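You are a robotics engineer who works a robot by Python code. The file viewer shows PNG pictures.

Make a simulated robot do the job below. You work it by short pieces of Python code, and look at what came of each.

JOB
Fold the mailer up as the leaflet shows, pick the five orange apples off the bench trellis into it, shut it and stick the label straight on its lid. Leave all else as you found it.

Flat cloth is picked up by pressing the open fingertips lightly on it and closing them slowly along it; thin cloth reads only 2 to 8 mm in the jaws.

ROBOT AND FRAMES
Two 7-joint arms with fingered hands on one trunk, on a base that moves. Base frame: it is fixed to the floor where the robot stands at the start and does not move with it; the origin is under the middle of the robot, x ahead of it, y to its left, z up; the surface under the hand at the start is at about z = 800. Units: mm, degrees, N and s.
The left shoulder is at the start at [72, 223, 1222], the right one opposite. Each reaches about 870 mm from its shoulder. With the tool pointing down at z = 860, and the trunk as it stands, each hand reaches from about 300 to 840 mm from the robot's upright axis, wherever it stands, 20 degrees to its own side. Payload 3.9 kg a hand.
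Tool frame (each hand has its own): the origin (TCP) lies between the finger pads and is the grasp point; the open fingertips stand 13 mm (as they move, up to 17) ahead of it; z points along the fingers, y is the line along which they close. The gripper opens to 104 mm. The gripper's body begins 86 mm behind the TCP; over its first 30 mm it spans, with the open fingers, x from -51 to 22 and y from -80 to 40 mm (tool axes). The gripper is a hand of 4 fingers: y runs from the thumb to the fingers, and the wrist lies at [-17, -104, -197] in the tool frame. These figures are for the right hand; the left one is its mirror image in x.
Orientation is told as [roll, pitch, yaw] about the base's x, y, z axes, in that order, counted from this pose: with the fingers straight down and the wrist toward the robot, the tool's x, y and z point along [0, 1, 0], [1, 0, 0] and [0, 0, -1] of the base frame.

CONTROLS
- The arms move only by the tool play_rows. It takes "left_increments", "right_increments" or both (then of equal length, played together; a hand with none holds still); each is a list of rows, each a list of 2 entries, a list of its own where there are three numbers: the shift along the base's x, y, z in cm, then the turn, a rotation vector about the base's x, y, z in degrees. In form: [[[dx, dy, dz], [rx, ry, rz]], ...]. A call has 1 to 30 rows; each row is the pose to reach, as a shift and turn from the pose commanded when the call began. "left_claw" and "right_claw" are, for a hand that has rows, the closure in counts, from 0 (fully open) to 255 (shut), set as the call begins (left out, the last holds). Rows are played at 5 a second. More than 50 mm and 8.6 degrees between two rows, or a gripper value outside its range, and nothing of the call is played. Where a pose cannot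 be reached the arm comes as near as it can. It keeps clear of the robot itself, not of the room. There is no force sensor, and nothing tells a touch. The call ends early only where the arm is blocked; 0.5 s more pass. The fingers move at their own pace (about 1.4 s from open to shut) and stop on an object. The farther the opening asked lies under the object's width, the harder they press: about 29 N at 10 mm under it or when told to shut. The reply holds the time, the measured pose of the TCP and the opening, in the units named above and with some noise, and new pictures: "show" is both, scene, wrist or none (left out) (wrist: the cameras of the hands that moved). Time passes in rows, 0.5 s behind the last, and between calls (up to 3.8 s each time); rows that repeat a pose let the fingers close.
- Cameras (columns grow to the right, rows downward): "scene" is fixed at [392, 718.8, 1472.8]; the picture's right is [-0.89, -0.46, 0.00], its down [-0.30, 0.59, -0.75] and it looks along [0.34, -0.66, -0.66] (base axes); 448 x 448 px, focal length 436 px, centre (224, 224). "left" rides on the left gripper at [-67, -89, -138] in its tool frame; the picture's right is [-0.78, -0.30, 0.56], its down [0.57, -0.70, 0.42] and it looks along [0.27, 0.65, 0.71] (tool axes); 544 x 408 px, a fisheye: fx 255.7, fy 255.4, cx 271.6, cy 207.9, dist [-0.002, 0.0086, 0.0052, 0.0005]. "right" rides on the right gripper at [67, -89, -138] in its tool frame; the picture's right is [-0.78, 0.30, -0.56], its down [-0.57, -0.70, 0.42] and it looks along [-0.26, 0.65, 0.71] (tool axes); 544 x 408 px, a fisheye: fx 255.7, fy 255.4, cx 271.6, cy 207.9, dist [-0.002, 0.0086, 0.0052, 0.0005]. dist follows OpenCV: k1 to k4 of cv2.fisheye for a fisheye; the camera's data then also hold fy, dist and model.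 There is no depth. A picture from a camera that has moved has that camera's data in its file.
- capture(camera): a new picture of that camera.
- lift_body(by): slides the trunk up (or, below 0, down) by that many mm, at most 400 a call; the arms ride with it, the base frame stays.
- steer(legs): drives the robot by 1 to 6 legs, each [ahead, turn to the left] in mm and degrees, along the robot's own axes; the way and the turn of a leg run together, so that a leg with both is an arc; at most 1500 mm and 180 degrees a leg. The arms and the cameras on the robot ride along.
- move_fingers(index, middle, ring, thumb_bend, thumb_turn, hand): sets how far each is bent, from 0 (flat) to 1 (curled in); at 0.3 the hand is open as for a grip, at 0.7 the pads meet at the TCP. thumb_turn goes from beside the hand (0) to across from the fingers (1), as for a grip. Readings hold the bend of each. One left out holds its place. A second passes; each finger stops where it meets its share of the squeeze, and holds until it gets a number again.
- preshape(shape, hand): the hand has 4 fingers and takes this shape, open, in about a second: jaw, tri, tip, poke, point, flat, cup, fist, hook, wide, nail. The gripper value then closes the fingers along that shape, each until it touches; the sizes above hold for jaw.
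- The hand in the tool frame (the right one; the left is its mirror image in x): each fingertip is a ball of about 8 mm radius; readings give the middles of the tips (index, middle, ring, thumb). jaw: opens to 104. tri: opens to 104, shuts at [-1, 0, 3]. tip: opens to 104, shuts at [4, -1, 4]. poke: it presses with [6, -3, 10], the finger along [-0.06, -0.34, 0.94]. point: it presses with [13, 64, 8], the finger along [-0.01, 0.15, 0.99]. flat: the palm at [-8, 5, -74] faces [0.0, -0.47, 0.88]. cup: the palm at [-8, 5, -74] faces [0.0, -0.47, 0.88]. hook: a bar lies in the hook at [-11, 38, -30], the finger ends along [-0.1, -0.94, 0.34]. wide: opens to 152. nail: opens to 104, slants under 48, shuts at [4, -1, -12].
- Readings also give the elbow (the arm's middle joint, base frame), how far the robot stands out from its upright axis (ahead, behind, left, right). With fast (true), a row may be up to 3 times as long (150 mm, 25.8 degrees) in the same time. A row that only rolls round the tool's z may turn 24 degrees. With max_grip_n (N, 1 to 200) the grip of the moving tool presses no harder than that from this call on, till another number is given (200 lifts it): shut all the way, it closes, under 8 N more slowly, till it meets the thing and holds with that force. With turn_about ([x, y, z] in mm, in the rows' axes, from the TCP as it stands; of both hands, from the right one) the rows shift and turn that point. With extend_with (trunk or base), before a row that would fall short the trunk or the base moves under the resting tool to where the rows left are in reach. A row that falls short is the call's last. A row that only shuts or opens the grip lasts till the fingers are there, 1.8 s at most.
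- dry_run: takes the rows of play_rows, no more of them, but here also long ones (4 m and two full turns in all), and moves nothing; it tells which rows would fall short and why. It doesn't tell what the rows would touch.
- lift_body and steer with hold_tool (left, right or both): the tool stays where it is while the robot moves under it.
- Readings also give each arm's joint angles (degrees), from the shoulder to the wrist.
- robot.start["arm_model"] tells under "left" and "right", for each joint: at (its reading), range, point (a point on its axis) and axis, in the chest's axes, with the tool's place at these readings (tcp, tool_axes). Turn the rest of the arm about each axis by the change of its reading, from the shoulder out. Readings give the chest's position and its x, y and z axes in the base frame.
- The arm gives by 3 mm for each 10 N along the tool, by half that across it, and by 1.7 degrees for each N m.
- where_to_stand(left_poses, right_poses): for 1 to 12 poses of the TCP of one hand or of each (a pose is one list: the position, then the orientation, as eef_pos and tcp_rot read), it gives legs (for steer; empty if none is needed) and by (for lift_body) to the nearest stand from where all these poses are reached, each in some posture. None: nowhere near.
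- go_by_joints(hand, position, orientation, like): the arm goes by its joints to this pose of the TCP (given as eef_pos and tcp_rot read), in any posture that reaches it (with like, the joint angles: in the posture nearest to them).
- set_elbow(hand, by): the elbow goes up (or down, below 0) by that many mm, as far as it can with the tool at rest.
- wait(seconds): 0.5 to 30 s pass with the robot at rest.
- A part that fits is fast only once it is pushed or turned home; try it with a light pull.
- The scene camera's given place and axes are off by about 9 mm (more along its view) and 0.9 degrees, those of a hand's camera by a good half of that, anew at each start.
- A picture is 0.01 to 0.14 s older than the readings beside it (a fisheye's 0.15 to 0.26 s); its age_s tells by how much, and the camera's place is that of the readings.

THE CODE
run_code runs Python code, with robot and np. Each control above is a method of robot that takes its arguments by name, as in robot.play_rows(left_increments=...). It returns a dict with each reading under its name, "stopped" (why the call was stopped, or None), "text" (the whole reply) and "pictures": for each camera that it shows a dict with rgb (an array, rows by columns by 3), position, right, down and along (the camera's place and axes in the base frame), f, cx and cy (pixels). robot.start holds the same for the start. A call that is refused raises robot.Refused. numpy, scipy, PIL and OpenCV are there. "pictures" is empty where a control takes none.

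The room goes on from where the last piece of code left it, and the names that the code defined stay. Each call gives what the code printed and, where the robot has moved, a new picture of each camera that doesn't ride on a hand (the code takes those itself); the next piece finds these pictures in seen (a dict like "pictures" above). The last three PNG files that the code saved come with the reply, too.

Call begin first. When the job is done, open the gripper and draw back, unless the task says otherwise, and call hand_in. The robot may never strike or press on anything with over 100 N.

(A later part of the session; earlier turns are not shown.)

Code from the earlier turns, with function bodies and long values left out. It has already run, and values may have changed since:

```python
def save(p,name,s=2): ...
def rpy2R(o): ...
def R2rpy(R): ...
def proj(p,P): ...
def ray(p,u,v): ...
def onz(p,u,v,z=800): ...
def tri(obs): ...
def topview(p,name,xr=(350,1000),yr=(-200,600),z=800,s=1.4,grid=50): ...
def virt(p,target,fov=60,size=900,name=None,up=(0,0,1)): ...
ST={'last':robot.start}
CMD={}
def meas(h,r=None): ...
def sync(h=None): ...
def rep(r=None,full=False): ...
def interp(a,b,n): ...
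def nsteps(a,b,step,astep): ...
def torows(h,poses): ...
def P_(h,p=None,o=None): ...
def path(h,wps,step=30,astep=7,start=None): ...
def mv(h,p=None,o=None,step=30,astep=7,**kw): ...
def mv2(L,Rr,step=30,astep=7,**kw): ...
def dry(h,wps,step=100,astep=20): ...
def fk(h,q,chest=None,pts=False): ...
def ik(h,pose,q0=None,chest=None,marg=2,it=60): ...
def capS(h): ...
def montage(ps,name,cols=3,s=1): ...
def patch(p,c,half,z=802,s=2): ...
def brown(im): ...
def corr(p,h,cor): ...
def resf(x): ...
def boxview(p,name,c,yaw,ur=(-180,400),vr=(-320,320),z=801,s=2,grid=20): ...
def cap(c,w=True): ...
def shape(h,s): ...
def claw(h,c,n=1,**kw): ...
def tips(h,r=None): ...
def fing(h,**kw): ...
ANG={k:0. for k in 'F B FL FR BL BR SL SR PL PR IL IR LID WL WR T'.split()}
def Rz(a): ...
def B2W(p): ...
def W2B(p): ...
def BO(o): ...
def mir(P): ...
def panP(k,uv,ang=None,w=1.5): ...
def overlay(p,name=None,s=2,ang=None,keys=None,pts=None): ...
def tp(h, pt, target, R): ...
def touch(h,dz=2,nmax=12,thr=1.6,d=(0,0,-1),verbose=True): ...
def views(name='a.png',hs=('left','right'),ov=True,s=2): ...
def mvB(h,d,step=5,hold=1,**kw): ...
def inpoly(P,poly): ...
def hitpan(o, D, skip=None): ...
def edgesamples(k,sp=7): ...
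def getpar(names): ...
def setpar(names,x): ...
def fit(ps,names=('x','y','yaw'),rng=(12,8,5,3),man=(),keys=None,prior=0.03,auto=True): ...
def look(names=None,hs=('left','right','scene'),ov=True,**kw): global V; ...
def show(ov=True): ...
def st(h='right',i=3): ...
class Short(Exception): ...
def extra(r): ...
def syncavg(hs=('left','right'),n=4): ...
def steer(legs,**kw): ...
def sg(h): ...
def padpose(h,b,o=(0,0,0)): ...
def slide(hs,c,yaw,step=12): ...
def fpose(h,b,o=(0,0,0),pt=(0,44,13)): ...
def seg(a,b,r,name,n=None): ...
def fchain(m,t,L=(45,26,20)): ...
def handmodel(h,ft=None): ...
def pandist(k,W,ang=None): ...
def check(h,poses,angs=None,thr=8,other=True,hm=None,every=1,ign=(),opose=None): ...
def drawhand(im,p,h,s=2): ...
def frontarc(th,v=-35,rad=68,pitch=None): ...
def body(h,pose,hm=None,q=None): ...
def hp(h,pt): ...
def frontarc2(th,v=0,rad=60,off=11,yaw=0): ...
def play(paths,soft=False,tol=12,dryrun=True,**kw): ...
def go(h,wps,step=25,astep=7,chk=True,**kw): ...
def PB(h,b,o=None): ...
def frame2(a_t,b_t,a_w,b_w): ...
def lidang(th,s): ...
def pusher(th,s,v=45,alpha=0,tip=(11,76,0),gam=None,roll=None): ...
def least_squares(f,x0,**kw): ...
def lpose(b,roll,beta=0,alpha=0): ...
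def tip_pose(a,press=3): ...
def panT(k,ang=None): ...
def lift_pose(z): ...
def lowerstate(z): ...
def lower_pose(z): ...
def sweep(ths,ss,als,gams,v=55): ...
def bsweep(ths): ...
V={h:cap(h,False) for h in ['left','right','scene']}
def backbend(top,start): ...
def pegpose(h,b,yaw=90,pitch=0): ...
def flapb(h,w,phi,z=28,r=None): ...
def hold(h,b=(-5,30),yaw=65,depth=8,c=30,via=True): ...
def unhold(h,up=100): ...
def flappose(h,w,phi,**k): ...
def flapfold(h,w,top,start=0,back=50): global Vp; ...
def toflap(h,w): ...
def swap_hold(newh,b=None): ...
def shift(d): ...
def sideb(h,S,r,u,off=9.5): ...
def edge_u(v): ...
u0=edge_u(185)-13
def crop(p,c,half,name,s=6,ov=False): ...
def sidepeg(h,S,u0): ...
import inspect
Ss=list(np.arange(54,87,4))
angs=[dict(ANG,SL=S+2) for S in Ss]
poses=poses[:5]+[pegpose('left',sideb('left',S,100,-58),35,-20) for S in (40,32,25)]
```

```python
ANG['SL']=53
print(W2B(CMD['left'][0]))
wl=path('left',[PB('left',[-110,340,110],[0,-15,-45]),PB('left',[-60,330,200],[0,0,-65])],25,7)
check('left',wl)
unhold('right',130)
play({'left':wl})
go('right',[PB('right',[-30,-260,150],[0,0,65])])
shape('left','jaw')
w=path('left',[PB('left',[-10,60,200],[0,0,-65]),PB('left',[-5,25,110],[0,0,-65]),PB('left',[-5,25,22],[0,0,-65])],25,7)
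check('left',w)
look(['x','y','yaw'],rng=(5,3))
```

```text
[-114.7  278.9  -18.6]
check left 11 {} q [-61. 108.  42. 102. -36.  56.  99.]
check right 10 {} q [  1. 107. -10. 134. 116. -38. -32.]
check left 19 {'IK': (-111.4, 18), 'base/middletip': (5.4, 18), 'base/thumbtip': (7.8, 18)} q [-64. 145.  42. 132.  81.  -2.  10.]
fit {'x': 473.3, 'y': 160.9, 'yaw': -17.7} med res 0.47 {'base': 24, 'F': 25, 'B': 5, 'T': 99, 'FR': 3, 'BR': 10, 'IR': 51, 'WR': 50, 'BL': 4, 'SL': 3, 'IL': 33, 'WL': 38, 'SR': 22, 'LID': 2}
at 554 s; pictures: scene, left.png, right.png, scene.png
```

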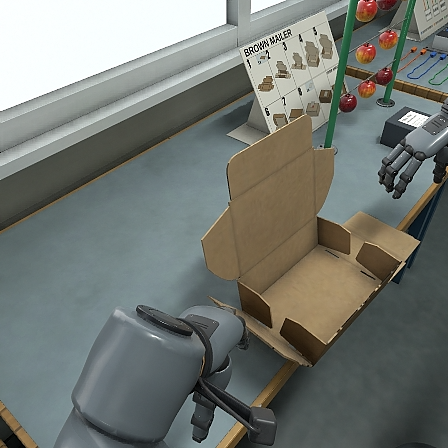

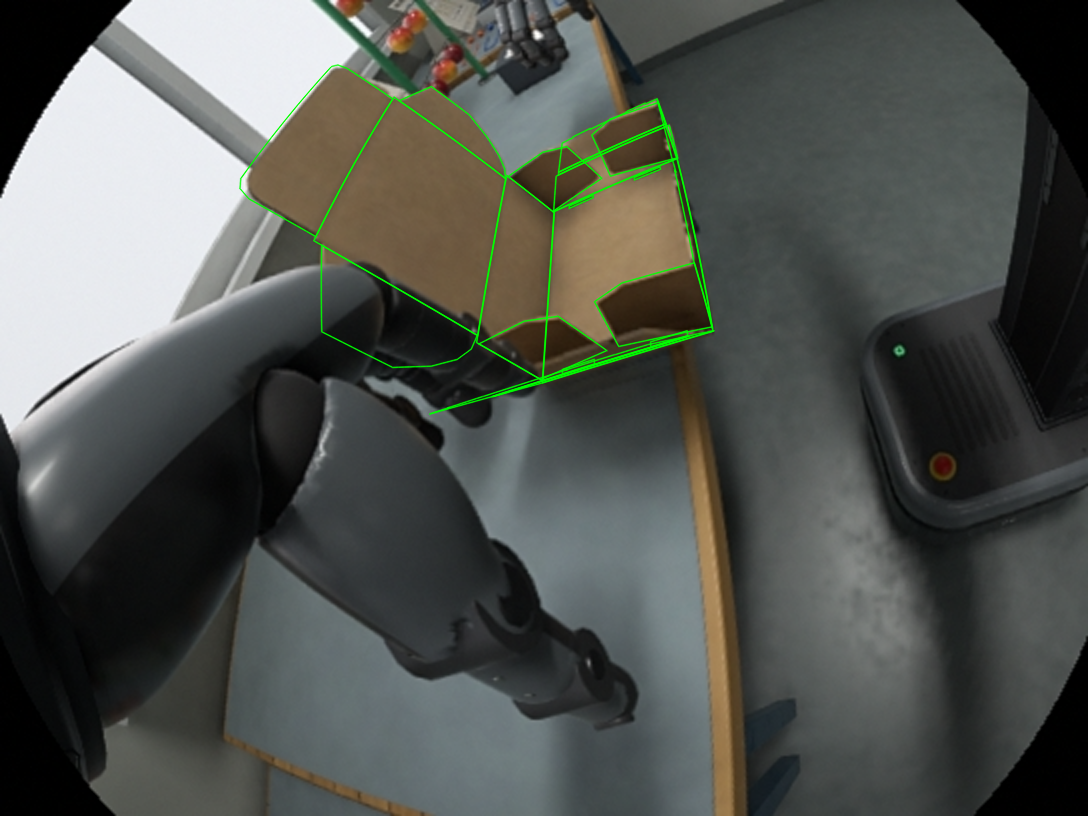

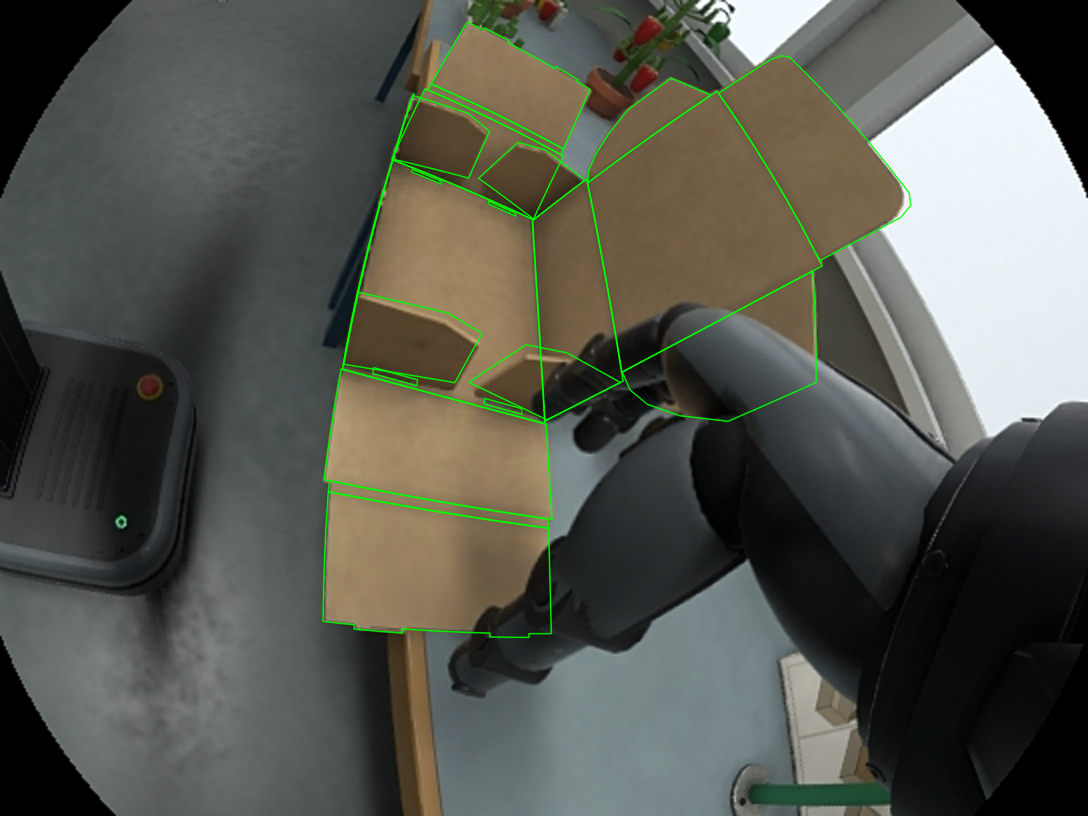

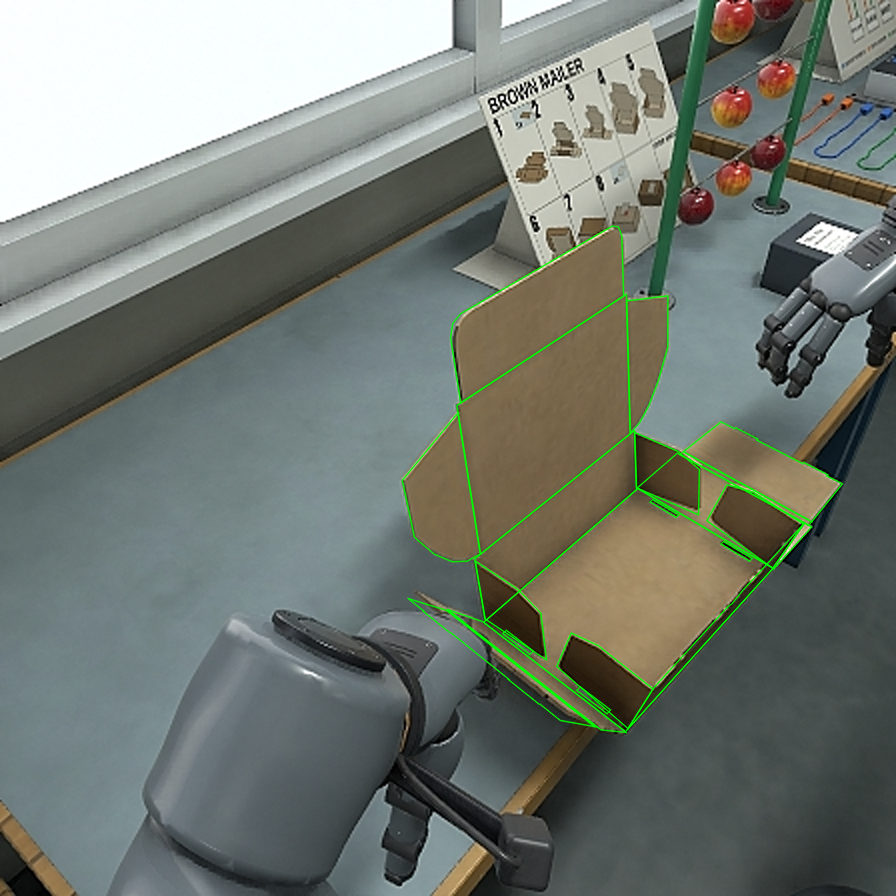

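```python
rep(full=True)
print(robot.dry_run(left_increments=torows('left',w))['text'])
for j in robot.start['arm_model']['left']: print(j, robot.start['arm_model']['left'][j] if j!='joints' else [(x['range']) for x in robot.start['arm_model']['left'][j]])
```

```text
left [ 514.5  492.4 1001.5] [  0.   -0.1 -82.5] gap 95.8 err [-0.8 -0.3  1.5] [-0.1 -0.   0.1]
   j [-45.6, 106.7, 28.1, 102.9, -37.4, 56.6, 100.9] elb [211.6, 739.0, 1272.9] bend [0.31, 0.3, 0.3, 0.36, 0.97] tips [[-12.7, 57.1, 3.2], [10.9, 60.2, 4.3], [34.3, 60.3, -0.2], [0.7, -59.9, 1.3]]
right [364.1 -79.6 950.4] [-0.1  0.1 47.4] gap 91.5 err [-1.6 -0.8  0.4] [-0.1 -0.  -0. ]
   j [1.1, 109.3, -10.7, 134.1, 118.4, -36.7, -33.4] elb [-12.5, -234.2, 1279.4] bend [0.35, 0.35, 0.35, 0.34, 0.98] tips [[12.4, 54.5, 4.3], [-10.5, 53.9, 3.5], [-34.4, 53.0, -0.1], [0.4, -54.3, 2.9]]
t 553.4 base [11.2, 270.5, -14.0] chest [10.8, 273.8, 1189.8] stopped None
every row is in reach
left fingertips at the last pose, as now bent (base frame): [[470.0, 127.0, 821.0], [493.0, 127.0, 820.0], [517.0, 131.0, 823.0], [466.0, 245.0, 822.0]]
at [6.07, -9.11, 10.91, 143.76, -3.2, -111.18, -13.72]
range [[-66.0, 170.0], [-23.0, 147.0], [-147.0, 147.0], [2.0, 144.0], [-164.0, 164.0], [-115.0, 115.0], [-172.0, 172.0]]
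point [[69.8, 153.5, 0.1], [72.0, 223.0, 0.2], [80.2, 209.1, -85.0], [128.8, 181.4, -281.9], [209.3, 206.5, -206.5], [314.9, 317.6, -22.1], [348.0, 317.6, -66.0]]
axis [[0.0, -0.9553, -0.2955], [0.9944, -0.0313, 0.1012], [-0.095, 0.1599, 0.9826], [0.1422, -0.9747, 0.1723], [-0.5058, -0.2212, -0.8338], [0.1895, -0.9714, 0.1428], [-0.602, 0.0, 0.7985]]
slides [False, False, False, False, False, False, False]
tcp [419.4, 300.8, -218.6]
tool_axes [[-0.0001, 1.0, 0.0], [1.0, 0.0001, 0.0002], [0.0002, 0.0, -1.0]]
at 556 s; pictures: scene
```

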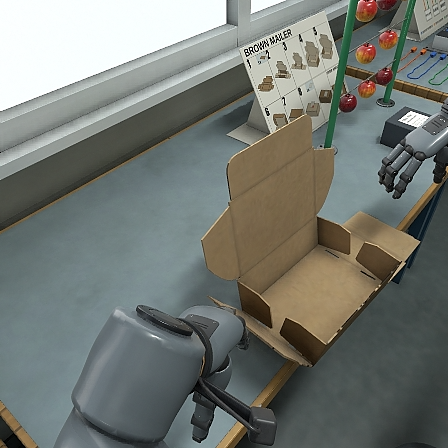

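```python
for h in ('left','right'):
    r=robot.set_elbow(hand=h,by=-150); ST['last']=r; print(extra(r),r['stopped'])
rep(full=True)
check('left',w)
play({'left':w[:-4]})
rep(full=True)
hold('left',(-5,25))
rep(full=True)
print(edge_u(-183),edge_u(-160))
```

```text
[] None
[] None
left [ 514.7  492.5 1001.5] [  0.   -0.1 -82.5] gap 95.8 err [-0.6 -0.2  1.5] [-0.1 -0.   0.1]
   j [-4.7, 75.4, 10.6, 101.9, -70.7, 80.1, 118.9] elb [215.7, 740.4, 1119.6] bend [0.31, 0.3, 0.3, 0.36, 0.97] tips [[-12.7, 57.1, 3.2], [10.9, 60.2, 4.3], [35.0, 58.6, -0.2], [0.7, -59.9, 1.3]]
right [364.2 -79.5 950.5] [-0.1  0.1 47.5] gap 91.5 err [-1.5 -0.7  0.5] [-0.1 -0.   0.1]
   j [-8.9, 78.8, 6.1, 134.5, 94.9, -61.6, -24.6] elb [-39.3, -236.0, 1132.1] bend [0.35, 0.35, 0.35, 0.34, 0.98] tips [[12.4, 54.5, 4.3], [-10.5, 53.9, 3.5], [-34.4, 53.0, -0.1], [0.4, -54.3, 2.9]]
t 561.2 base [11.2, 270.5, -14.0] chest [10.7, 273.4, 1189.3] stopped None
check left 19 {'base/indextip': (7.8, 18), 'base/middletip': (6.7, 18)} q [  32.   46.  -45.   99. -109.   55.  152.]
left [473.2 184.1 911.5] [  0.   -0.1 -82.5] gap 95.8 err [-2.5 -1.2  1.5] [-0.1 -0.   0.1]
   j [37.6, 49.3, -40.2, 106.2, -105.2, 64.0, 159.3] elb [359.2, 608.4, 1056.3] bend [0.31, 0.3, 0.3, 0.36, 0.97] tips [[-12.7, 57.1, 3.2], [10.9, 60.2, 4.3], [35.0, 58.6, -0.2], [0.7, -59.9, 1.3]]
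right [364.1 -79.7 950.4] [-0.1  0.1 47.5] gap 91.5 err [-1.6 -0.9  0.4] [-0.1 -0.   0.1]
   j [-8.9, 78.9, 5.8, 134.5, 94.8, -61.4, -24.6] elb [-40.2, -238.4, 1137.7] bend [0.35, 0.35, 0.35, 0.34, 0.98] tips [[12.4, 54.5, 4.3], [-10.5, 53.9, 3.5], [-34.4, 53.0, -0.1], [0.4, -54.3, 2.9]]
t 565.9 base [11.2, 270.5, -14.0] chest [10.5, 274.0, 1190.5] stopped None
check left 5 {'base/indextip': (5.1, 4), 'base/middletip': (7.4, 4)} q [  32.   46.  -45.   99. -109.   55.  152.]
left [474.4 184.6 813.5] [  0.2  -1.  -82.5] gap 92.0 err [-1.7 -1.6  6.5] [-1.  -0.3  0.2]
   j [30.4, 45.3, -45.2, 98.4, -109.5, 53.7, 150.8] elb [331.2, 604.8, 1019.8] bend [0.33, 0.35, 0.35, 0.35, 0.98] tips [[-11.7, 53.2, 4.9], [11.2, 53.9, 3.4], [33.6, 53.5, 1.1], [-0.1, -54.8, 2.9]]
right [363.3 -78.7 950.7] [-0.1  0.1 47.5] gap 91.5 err [-2.4  0.1  0.7] [-0.1 -0.   0.1]
   j [-8.9, 78.9, 5.8, 134.5, 94.7, -61.4, -24.6] elb [-40.2, -238.4, 1137.7] bend [0.35, 0.35, 0.35, 0.34, 0.98] tips [[12.4, 54.5, 4.3], [-10.5, 53.9, 3.5], [-34.4, 53.0, -0.1], [0.4, -54.3, 2.9]]
t 569.3 base [11.2, 270.5, -14.0] chest [9.6, 274.5, 1191.3] stopped None
-31.119702547381326 -32.601131619232746
at 569 s; pictures: scene
```

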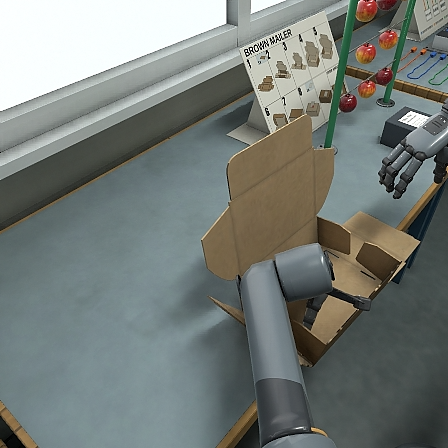

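```python
shape('right','point'); fing('right',index=0); fing('right',index=0)
print(tips('right'))
u0r=edge_u(-183)-20
h='right'
wps=[pegpose(h,[-120,-190,90],45,-15),pegpose(h,[-115,-185,10],28,-36),pegpose(h,[-110,-183,-16],25,-40),pegpose(h,[u0r,-183,-16],25,-40)]
wa=path(h,wps,20,6)
check(h,wa)
Ss=[0,3,6,9,12,15,19,23,28,33,39,45,50]
wb=[sidepeg(h,S,u0r) for S in Ss]
check(h,wb,[dict(ANG,SR=S) for S in Ss])
print(len(wa)); print(robot.dry_run(right_increments=torows(h,wa[:30]))['text'])
print(robot.dry_run(right_increments=torows(h,wps+wb))['text'])
```

```text
[[ 415.7    3.6  975.8]
 [ 365.7  -91.5 1006.4]
 [ 379.1 -106.3 1011. ]
 [ 369.8  -45.1  976.4]]
check right 20 {'IK': (-27.5, 8), 'SR/indextip': (4.2, 19), 'SR/index2': (-5.7, 19), 'SR/index3': (-3.1, 19), 'PR/index2': (-2.9, 19), 'PR/index3': (5.2, 19), 'SR/index1': (-3.3, 19), 'PR/index1': (-0.1, 19), 'IR/index1': (1.9, 19), 'IR/index2': (1.8, 19)} q [ -41.   28.   -7.  114.  134.  -17. -117.]
check right 13 {'SR/index1': (-3.7, 2), 'SR/index2': (-10.3, 5), 'SR/index3': (-9.3, 5), 'SR/indextip': (-4.1, 7), 'PR/index1': (-2.7, 5), 'PR/index2': (-10.1, 6), 'PR/index3': (-8.7, 7), 'IR/index1': (-2.7, 6), 'IR/index2': (-9.6, 7), 'IR/index3': (-8.2, 8), 'PR/indextip': (-4.1, 9), 'IR/indextip': (-4.0, 10)} q [-49.  48.  -4. 142.  45. -24. -16.]
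20
right hand would fall short: row 6, 7, 8, 9, 10, 11, 12, 13, 14, 15, 16, 17, 18, 19, 20 (row 6: joint 4, 5 at its end (1 is at the shoulder); short by 17.0 mm and 2.0 degrees; another posture of the arm reaches the last pose; with extend_with the robot looks for a place from which the rows are in reach)
right fingertips at the last pose, as now bent (base frame): [[368.0, 2.0, 789.0], [273.0, -38.0, 745.0], [271.0, -58.0, 748.0], [317.0, -2.0, 746.0]]
right hand would fall short: row 1, 2, 3, 4, 5, 6, 7, 8, 9, 17 (row 1: joint 4, 5 at its end (1 is at the shoulder); short by 77.0 mm and 11.0 degrees; another posture of the arm reaches the last pose; with extend_with the robot looks for a place from which the rows are in reach)
right fingertips at the last pose, as now bent (base frame): [[359.0, -8.0, 877.0], [264.0, -67.0, 869.0], [266.0, -86.0, 873.0], [298.0, -25.0, 854.0]]
at 574 s; pictures: scene
```

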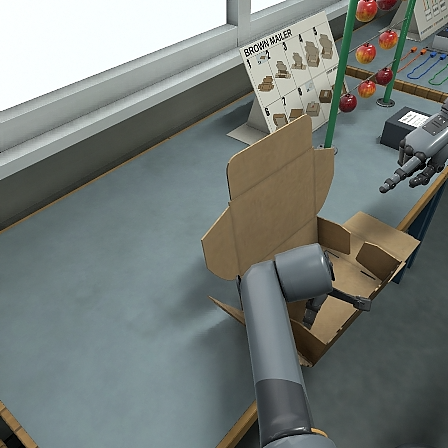

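```python
cl=CMD['left']
shift(-80)
rep(full=True)
print(CMD['left'][0],cl[0])
wa=path(h,wps,20,6)
print(robot.dry_run(right_increments=torows(h,wa[:30]))['text'])
print(robot.dry_run(right_increments=torows(h,wps+wb))['text'])
```

```text
[] None [-65.5, 294.8, -13.9]
left [475.2 183.  814.2] [  0.2  -0.8 -82.7] gap 93.8 err [-0.3  0.1 -0.4] [ 0.1 -0.  -0. ]
   j [38.4, 37.5, -44.3, 79.8, -103.6, 55.6, 139.8] elb [286.7, 576.5, 1024.7] bend [0.35, 0.34, 0.35, 0.32, 0.98] tips [[-12.6, 52.8, 3.5], [11.0, 54.1, 4.6], [33.6, 53.5, 1.1], [-0.5, -54.3, 2.8]]
right [366.3 -80.2 950.8] [-0.2  0.  47.5] gap 52.6 err [-0.2 -0.   0. ] [-0. -0.  0.]
   j [16.1, 72.5, -13.6, 119.3, 92.5, -66.3, -26.3] elb [-37.3, -220.9, 1112.3] bend [0.0, 1.0, 1.0, 1.0, 0.86] tips [[17.5, 96.7, -25.7], [-10.0, -7.2, -56.2], [-29.9, -9.0, -60.7], [18.4, 29.8, -26.3]]
t 578.0 base [-65.3, 294.8, -14.0] chest [-66.4, 292.6, 1191.7] stopped None
[475.5 182.9 814.6] [476.1 186.2 807. ]
every row is in reach
right fingertips at the last pose, as now bent (base frame): [[368.0, 3.0, 788.0], [274.0, -37.0, 744.0], [271.0, -57.0, 747.0], [317.0, -1.0, 745.0]]
every row is in reach
right fingertips at the last pose, as now bent (base frame): [[359.0, -7.0, 876.0], [264.0, -66.0, 868.0], [266.0, -85.0, 872.0], [298.0, -24.0, 853.0]]
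at 578 s; pictures: scene
```

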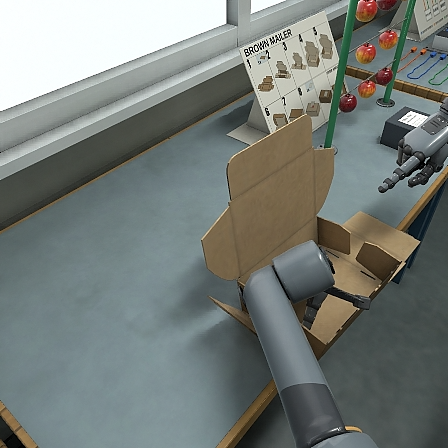

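```python
play({h:wa[:-4]})
look(['x','y','yaw'],hs=('right','left','scene'),rng=(5,3))
print(W2B(tips('right')[0])); rep(full=True)
```

```text
fit {'x': 473.5, 'y': 160.8, 'yaw': -17.6} med res 0.52 {'B': 7, 'LID': 5, 'T': 65, 'WL': 39, 'BR': 18, 'WR': 71, 'F': 23, 'BL': 8, 'FR': 9, 'IR': 32, 'base': 4, 'SL': 10, 'IL': 11}
[-114.  -182.     0.8]
left [475.1 183.3 814.6] [  0.2  -0.8 -82.7] gap 91.4 err [-0.4  0.4 -0. ] [ 0.1 -0.  -0. ]
   j [38.3, 37.6, -44.2, 79.8, -103.6, 55.5, 139.8] elb [286.7, 576.5, 1024.7] bend [0.35, 0.35, 0.35, 0.34, 0.98] tips [[-12.6, 52.8, 3.5], [11.0, 53.5, 4.6], [33.6, 53.5, 1.1], [0.1, -53.3, 3.5]]
right [252.6  -4.7 721.2] [  0.3 -37.8   8.8] gap 52.6 err [-0.9  0.6  0.2] [0.2 0.2 0.2]
   j [-36.6, 41.4, -25.2, 118.5, 51.7, 9.6, -31.5] elb [-238.1, -68.1, 1005.8] bend [0.0, 1.0, 1.0, 1.0, 0.86] tips [[17.5, 96.7, -25.7], [-10.0, -7.2, -56.2], [-29.9, -9.0, -60.7], [18.4, 29.8, -26.3]]
t 582.7 base [-65.3, 294.8, -14.0] chest [-65.1, 292.8, 1190.0] stopped None
at 583 s; pictures: scene, right.png, left.png, scene.png
```

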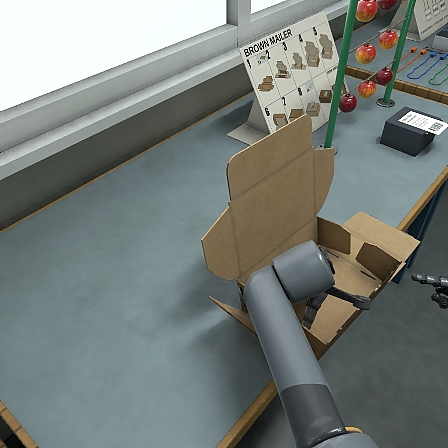

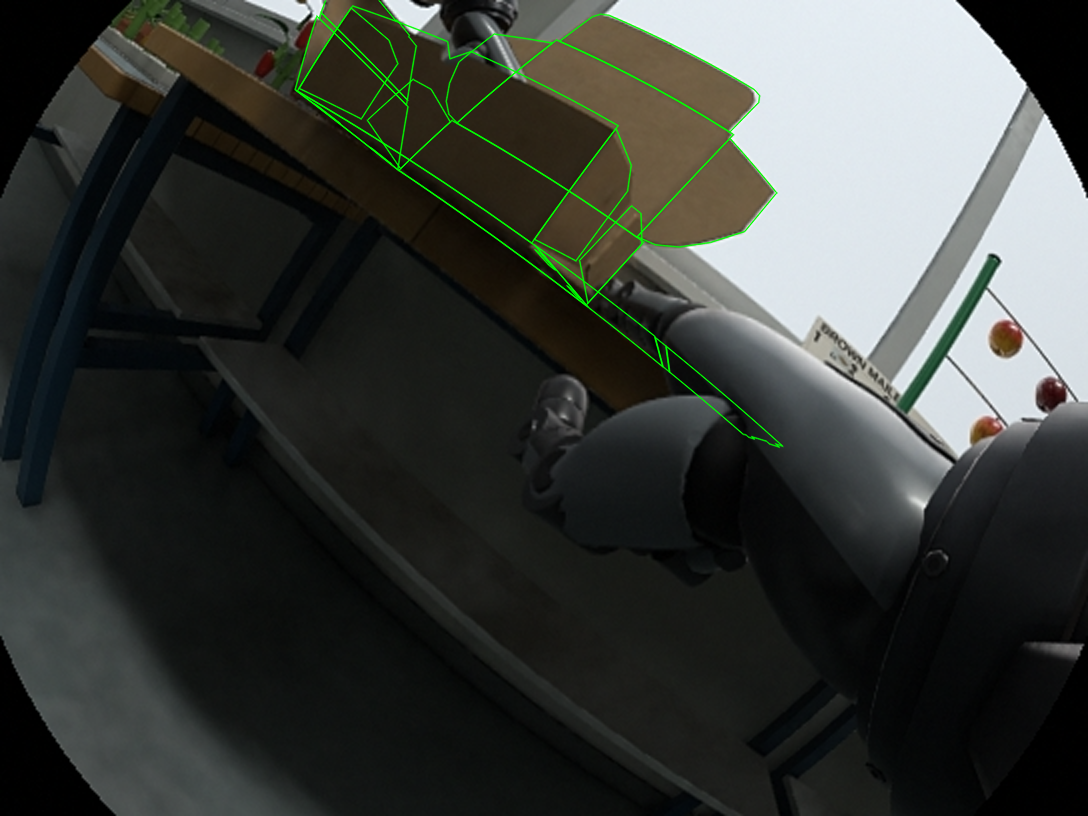

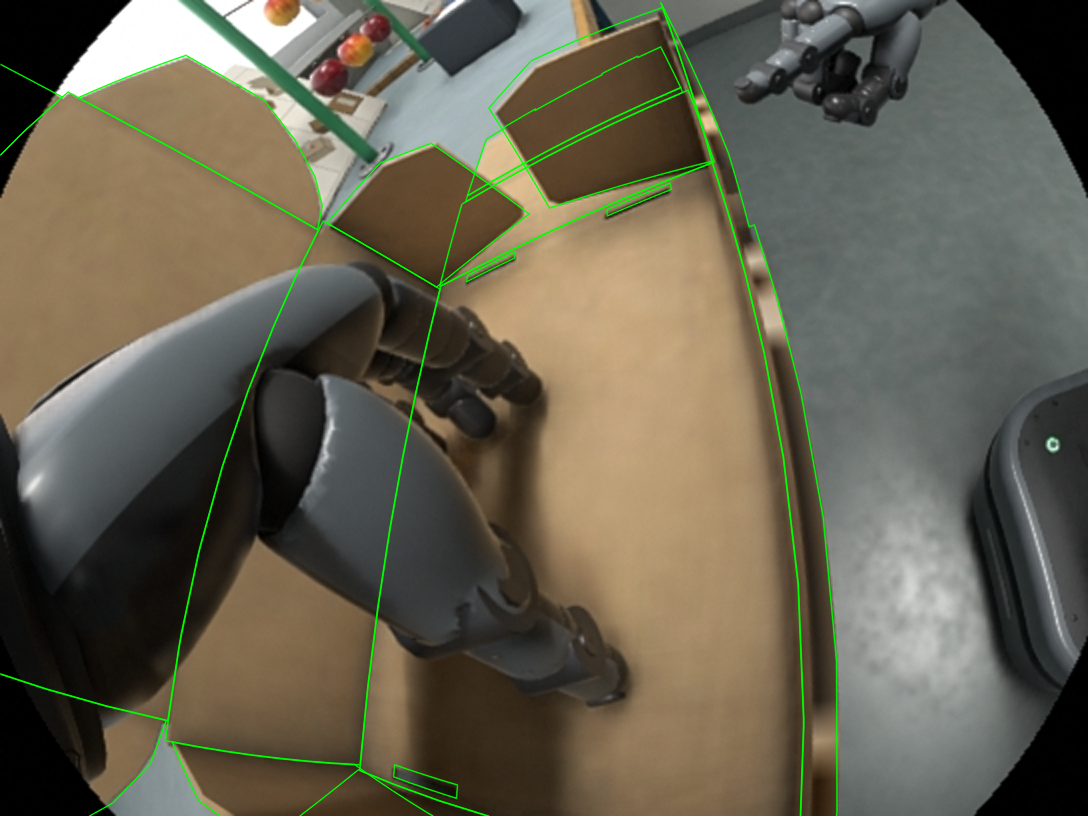

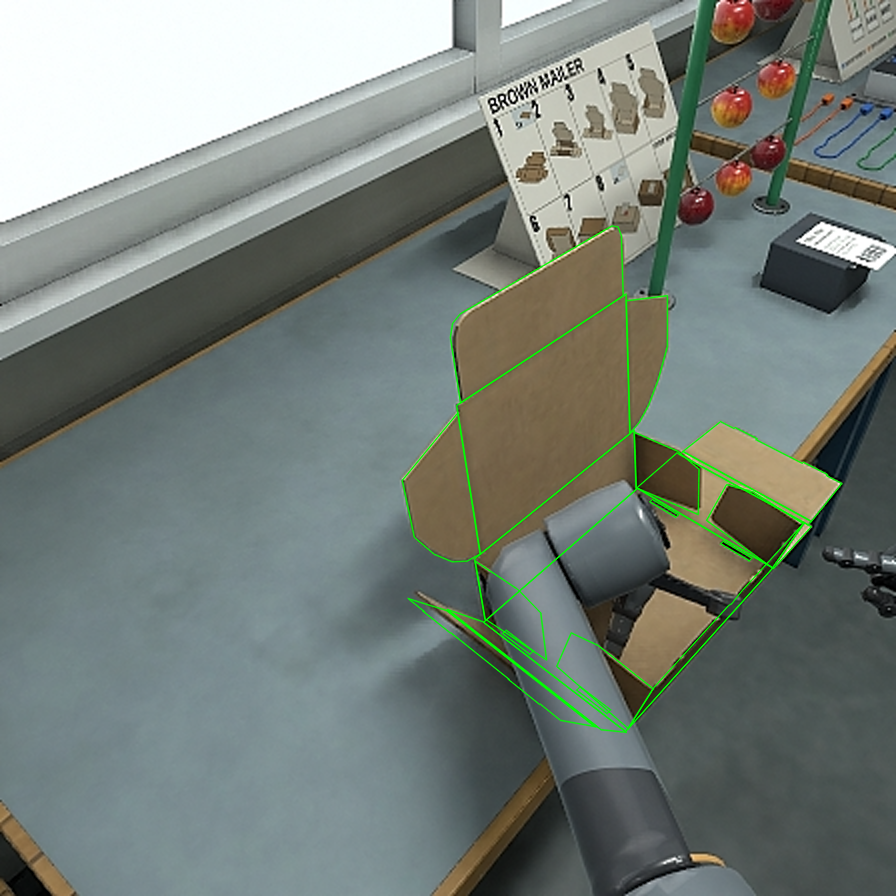

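```python
play({h:wa[-4:]})
play({h:wb})
ANG['SR']=53; ANG['SL']=55
look(['SR','x','y','yaw'],hs=('right','left','scene'),rng=(8,5,3))
rep()
```

```text
fit {'SR': 54.1, 'x': 473.7, 'y': 162.1, 'yaw': -17.8} med res 0.49 {'LID': 4, 'T': 42, 'SL': 16, 'WL': 36, 'IR': 38, 'WR': 59, 'F': 16, 'B': 5, 'BL': 8, 'FR': 1, 'BR': 7, 'base': 4, 'IL': 13, 'SR': 3}
left [476.  183.8 816.4] [  0.2  -0.9 -82.7] gap 91.3 err [0.5 0.9 1.8] [ 0. -0. -0.]
right [284.7 -47.4 817.5] [  0.  -19.9  17.3] gap 54.2 err [-1.6  0.6 -0.7] [-0.   0.1 -0. ]
t 587.5 base [-65.3, 294.8, -14.0] chest [-65.1, 292.7, 1190.0] stopped None
at 587 s; pictures: scene, right.png, left.png, scene.png
```

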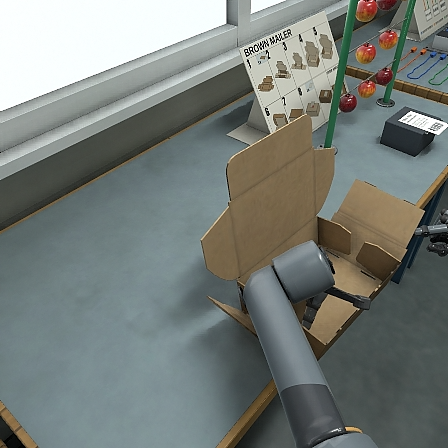

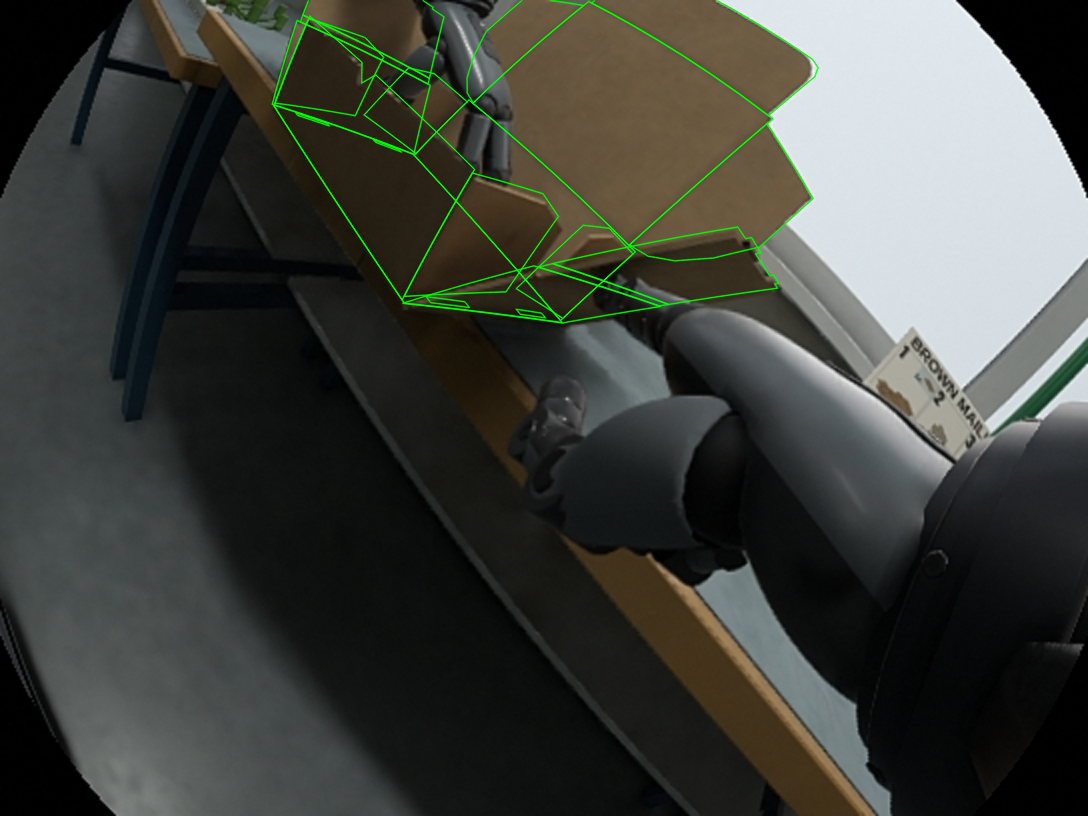

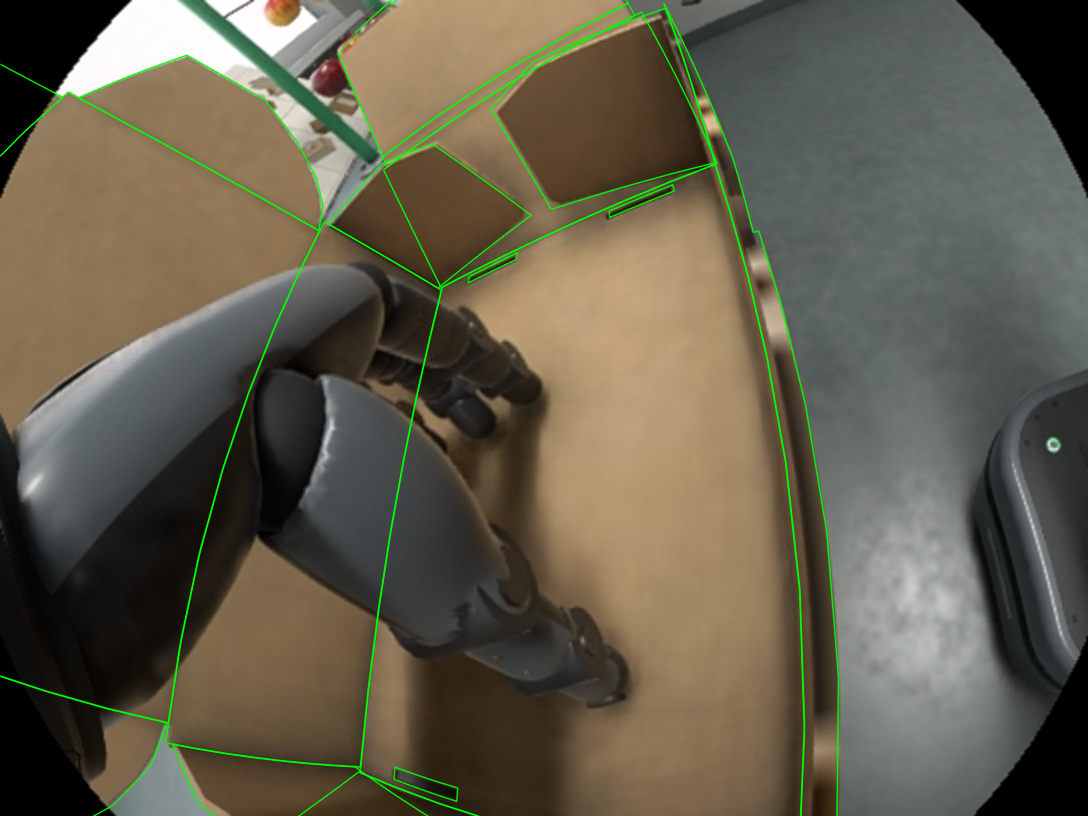

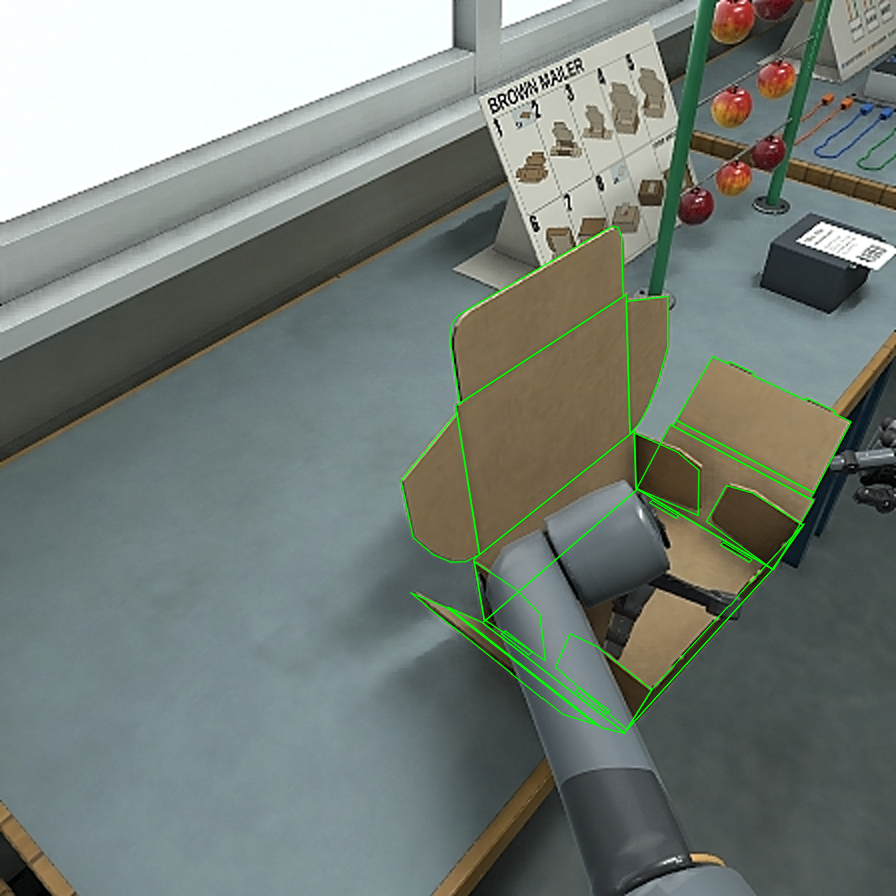

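```python
Ss=list(np.arange(54,87,4))
poses=[sidepeg(h,S,u0r) for S in Ss]
play({h:poses+[poses[-1]]})
ANG['SR']=89
Vup={c:cap(c) for c in ('left','scene')}
poses=[sidepeg(h,S,u0r) for S in [80,72,64,56,48]]+[pegpose(h,sideb(h,S,100,-58),35,-20) for S in (40,32,25)]
play({h:poses})
ANG['SR']=54
wl=path(h,[PB(h,[-110,-340,110],[0,-15,45]),PB(h,[-60,-330,170],[0,0,65])],25,7)
check(h,wl); play({h:wl})
shape(h,'jaw')
look(['SR','x','y','yaw'],hs=('right','left','scene'),rng=(8,5,3))
overlay(Vup['scene'],'up.png',ang=dict(ANG,SR=89))
rep(full=True)
```

```text
check right 10 {} q [ -1.  86.   3. 120. 108. -62. -37.]
fit {'SR': 57.3, 'x': 473.4, 'y': 161.9, 'yaw': -18.1} med res 0.5 {'B': 5, 'T': 60, 'IL': 28, 'WL': 40, 'WR': 43, 'F': 24, 'LID': 3, 'BL': 7, 'BR': 7, 'IR': 33, 'base': 3, 'SL': 10, 'FR': 1, 'SR': 3}
left [475.9 183.9 816. ] [  0.2  -0.9 -82.7] gap 91.9 err [0.4 1.  1.4] [ 0. -0. -0.]
   j [38.3, 37.5, -44.2, 79.7, -103.6, 55.4, 139.7] elb [286.0, 577.5, 1022.0] bend [0.35, 0.35, 0.35, 0.34, 0.98] tips [[-12.6, 52.8, 3.5], [11.0, 53.5, 4.6], [33.6, 53.5, 1.1], [-0.5, -54.0, 3.4]]
right [ 315.5 -133.   970.3] [ 0.2  0.2 47. ] gap 97.4 err [-0.1  0.7  0.3] [-0.   0.3 -0.2]
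   j [-1.1, 82.5, 3.9, 119.9, 105.6, -65.4, -35.6] elb [-98.6, -225.1, 1158.9] bend [0.31, 0.3, 0.3, 0.17, 0.97] tips [[11.3, 58.5, 2.8], [-11.3, 61.0, 3.9], [-35.3, 59.8, 1.2], [-0.6, -60.0, 1.7]]
t 597.3 base [-65.3, 294.8, -14.0] chest [-64.7, 293.3, 1190.5] stopped None
at 598 s; pictures: scene, left.png, scene.png, up.png
```

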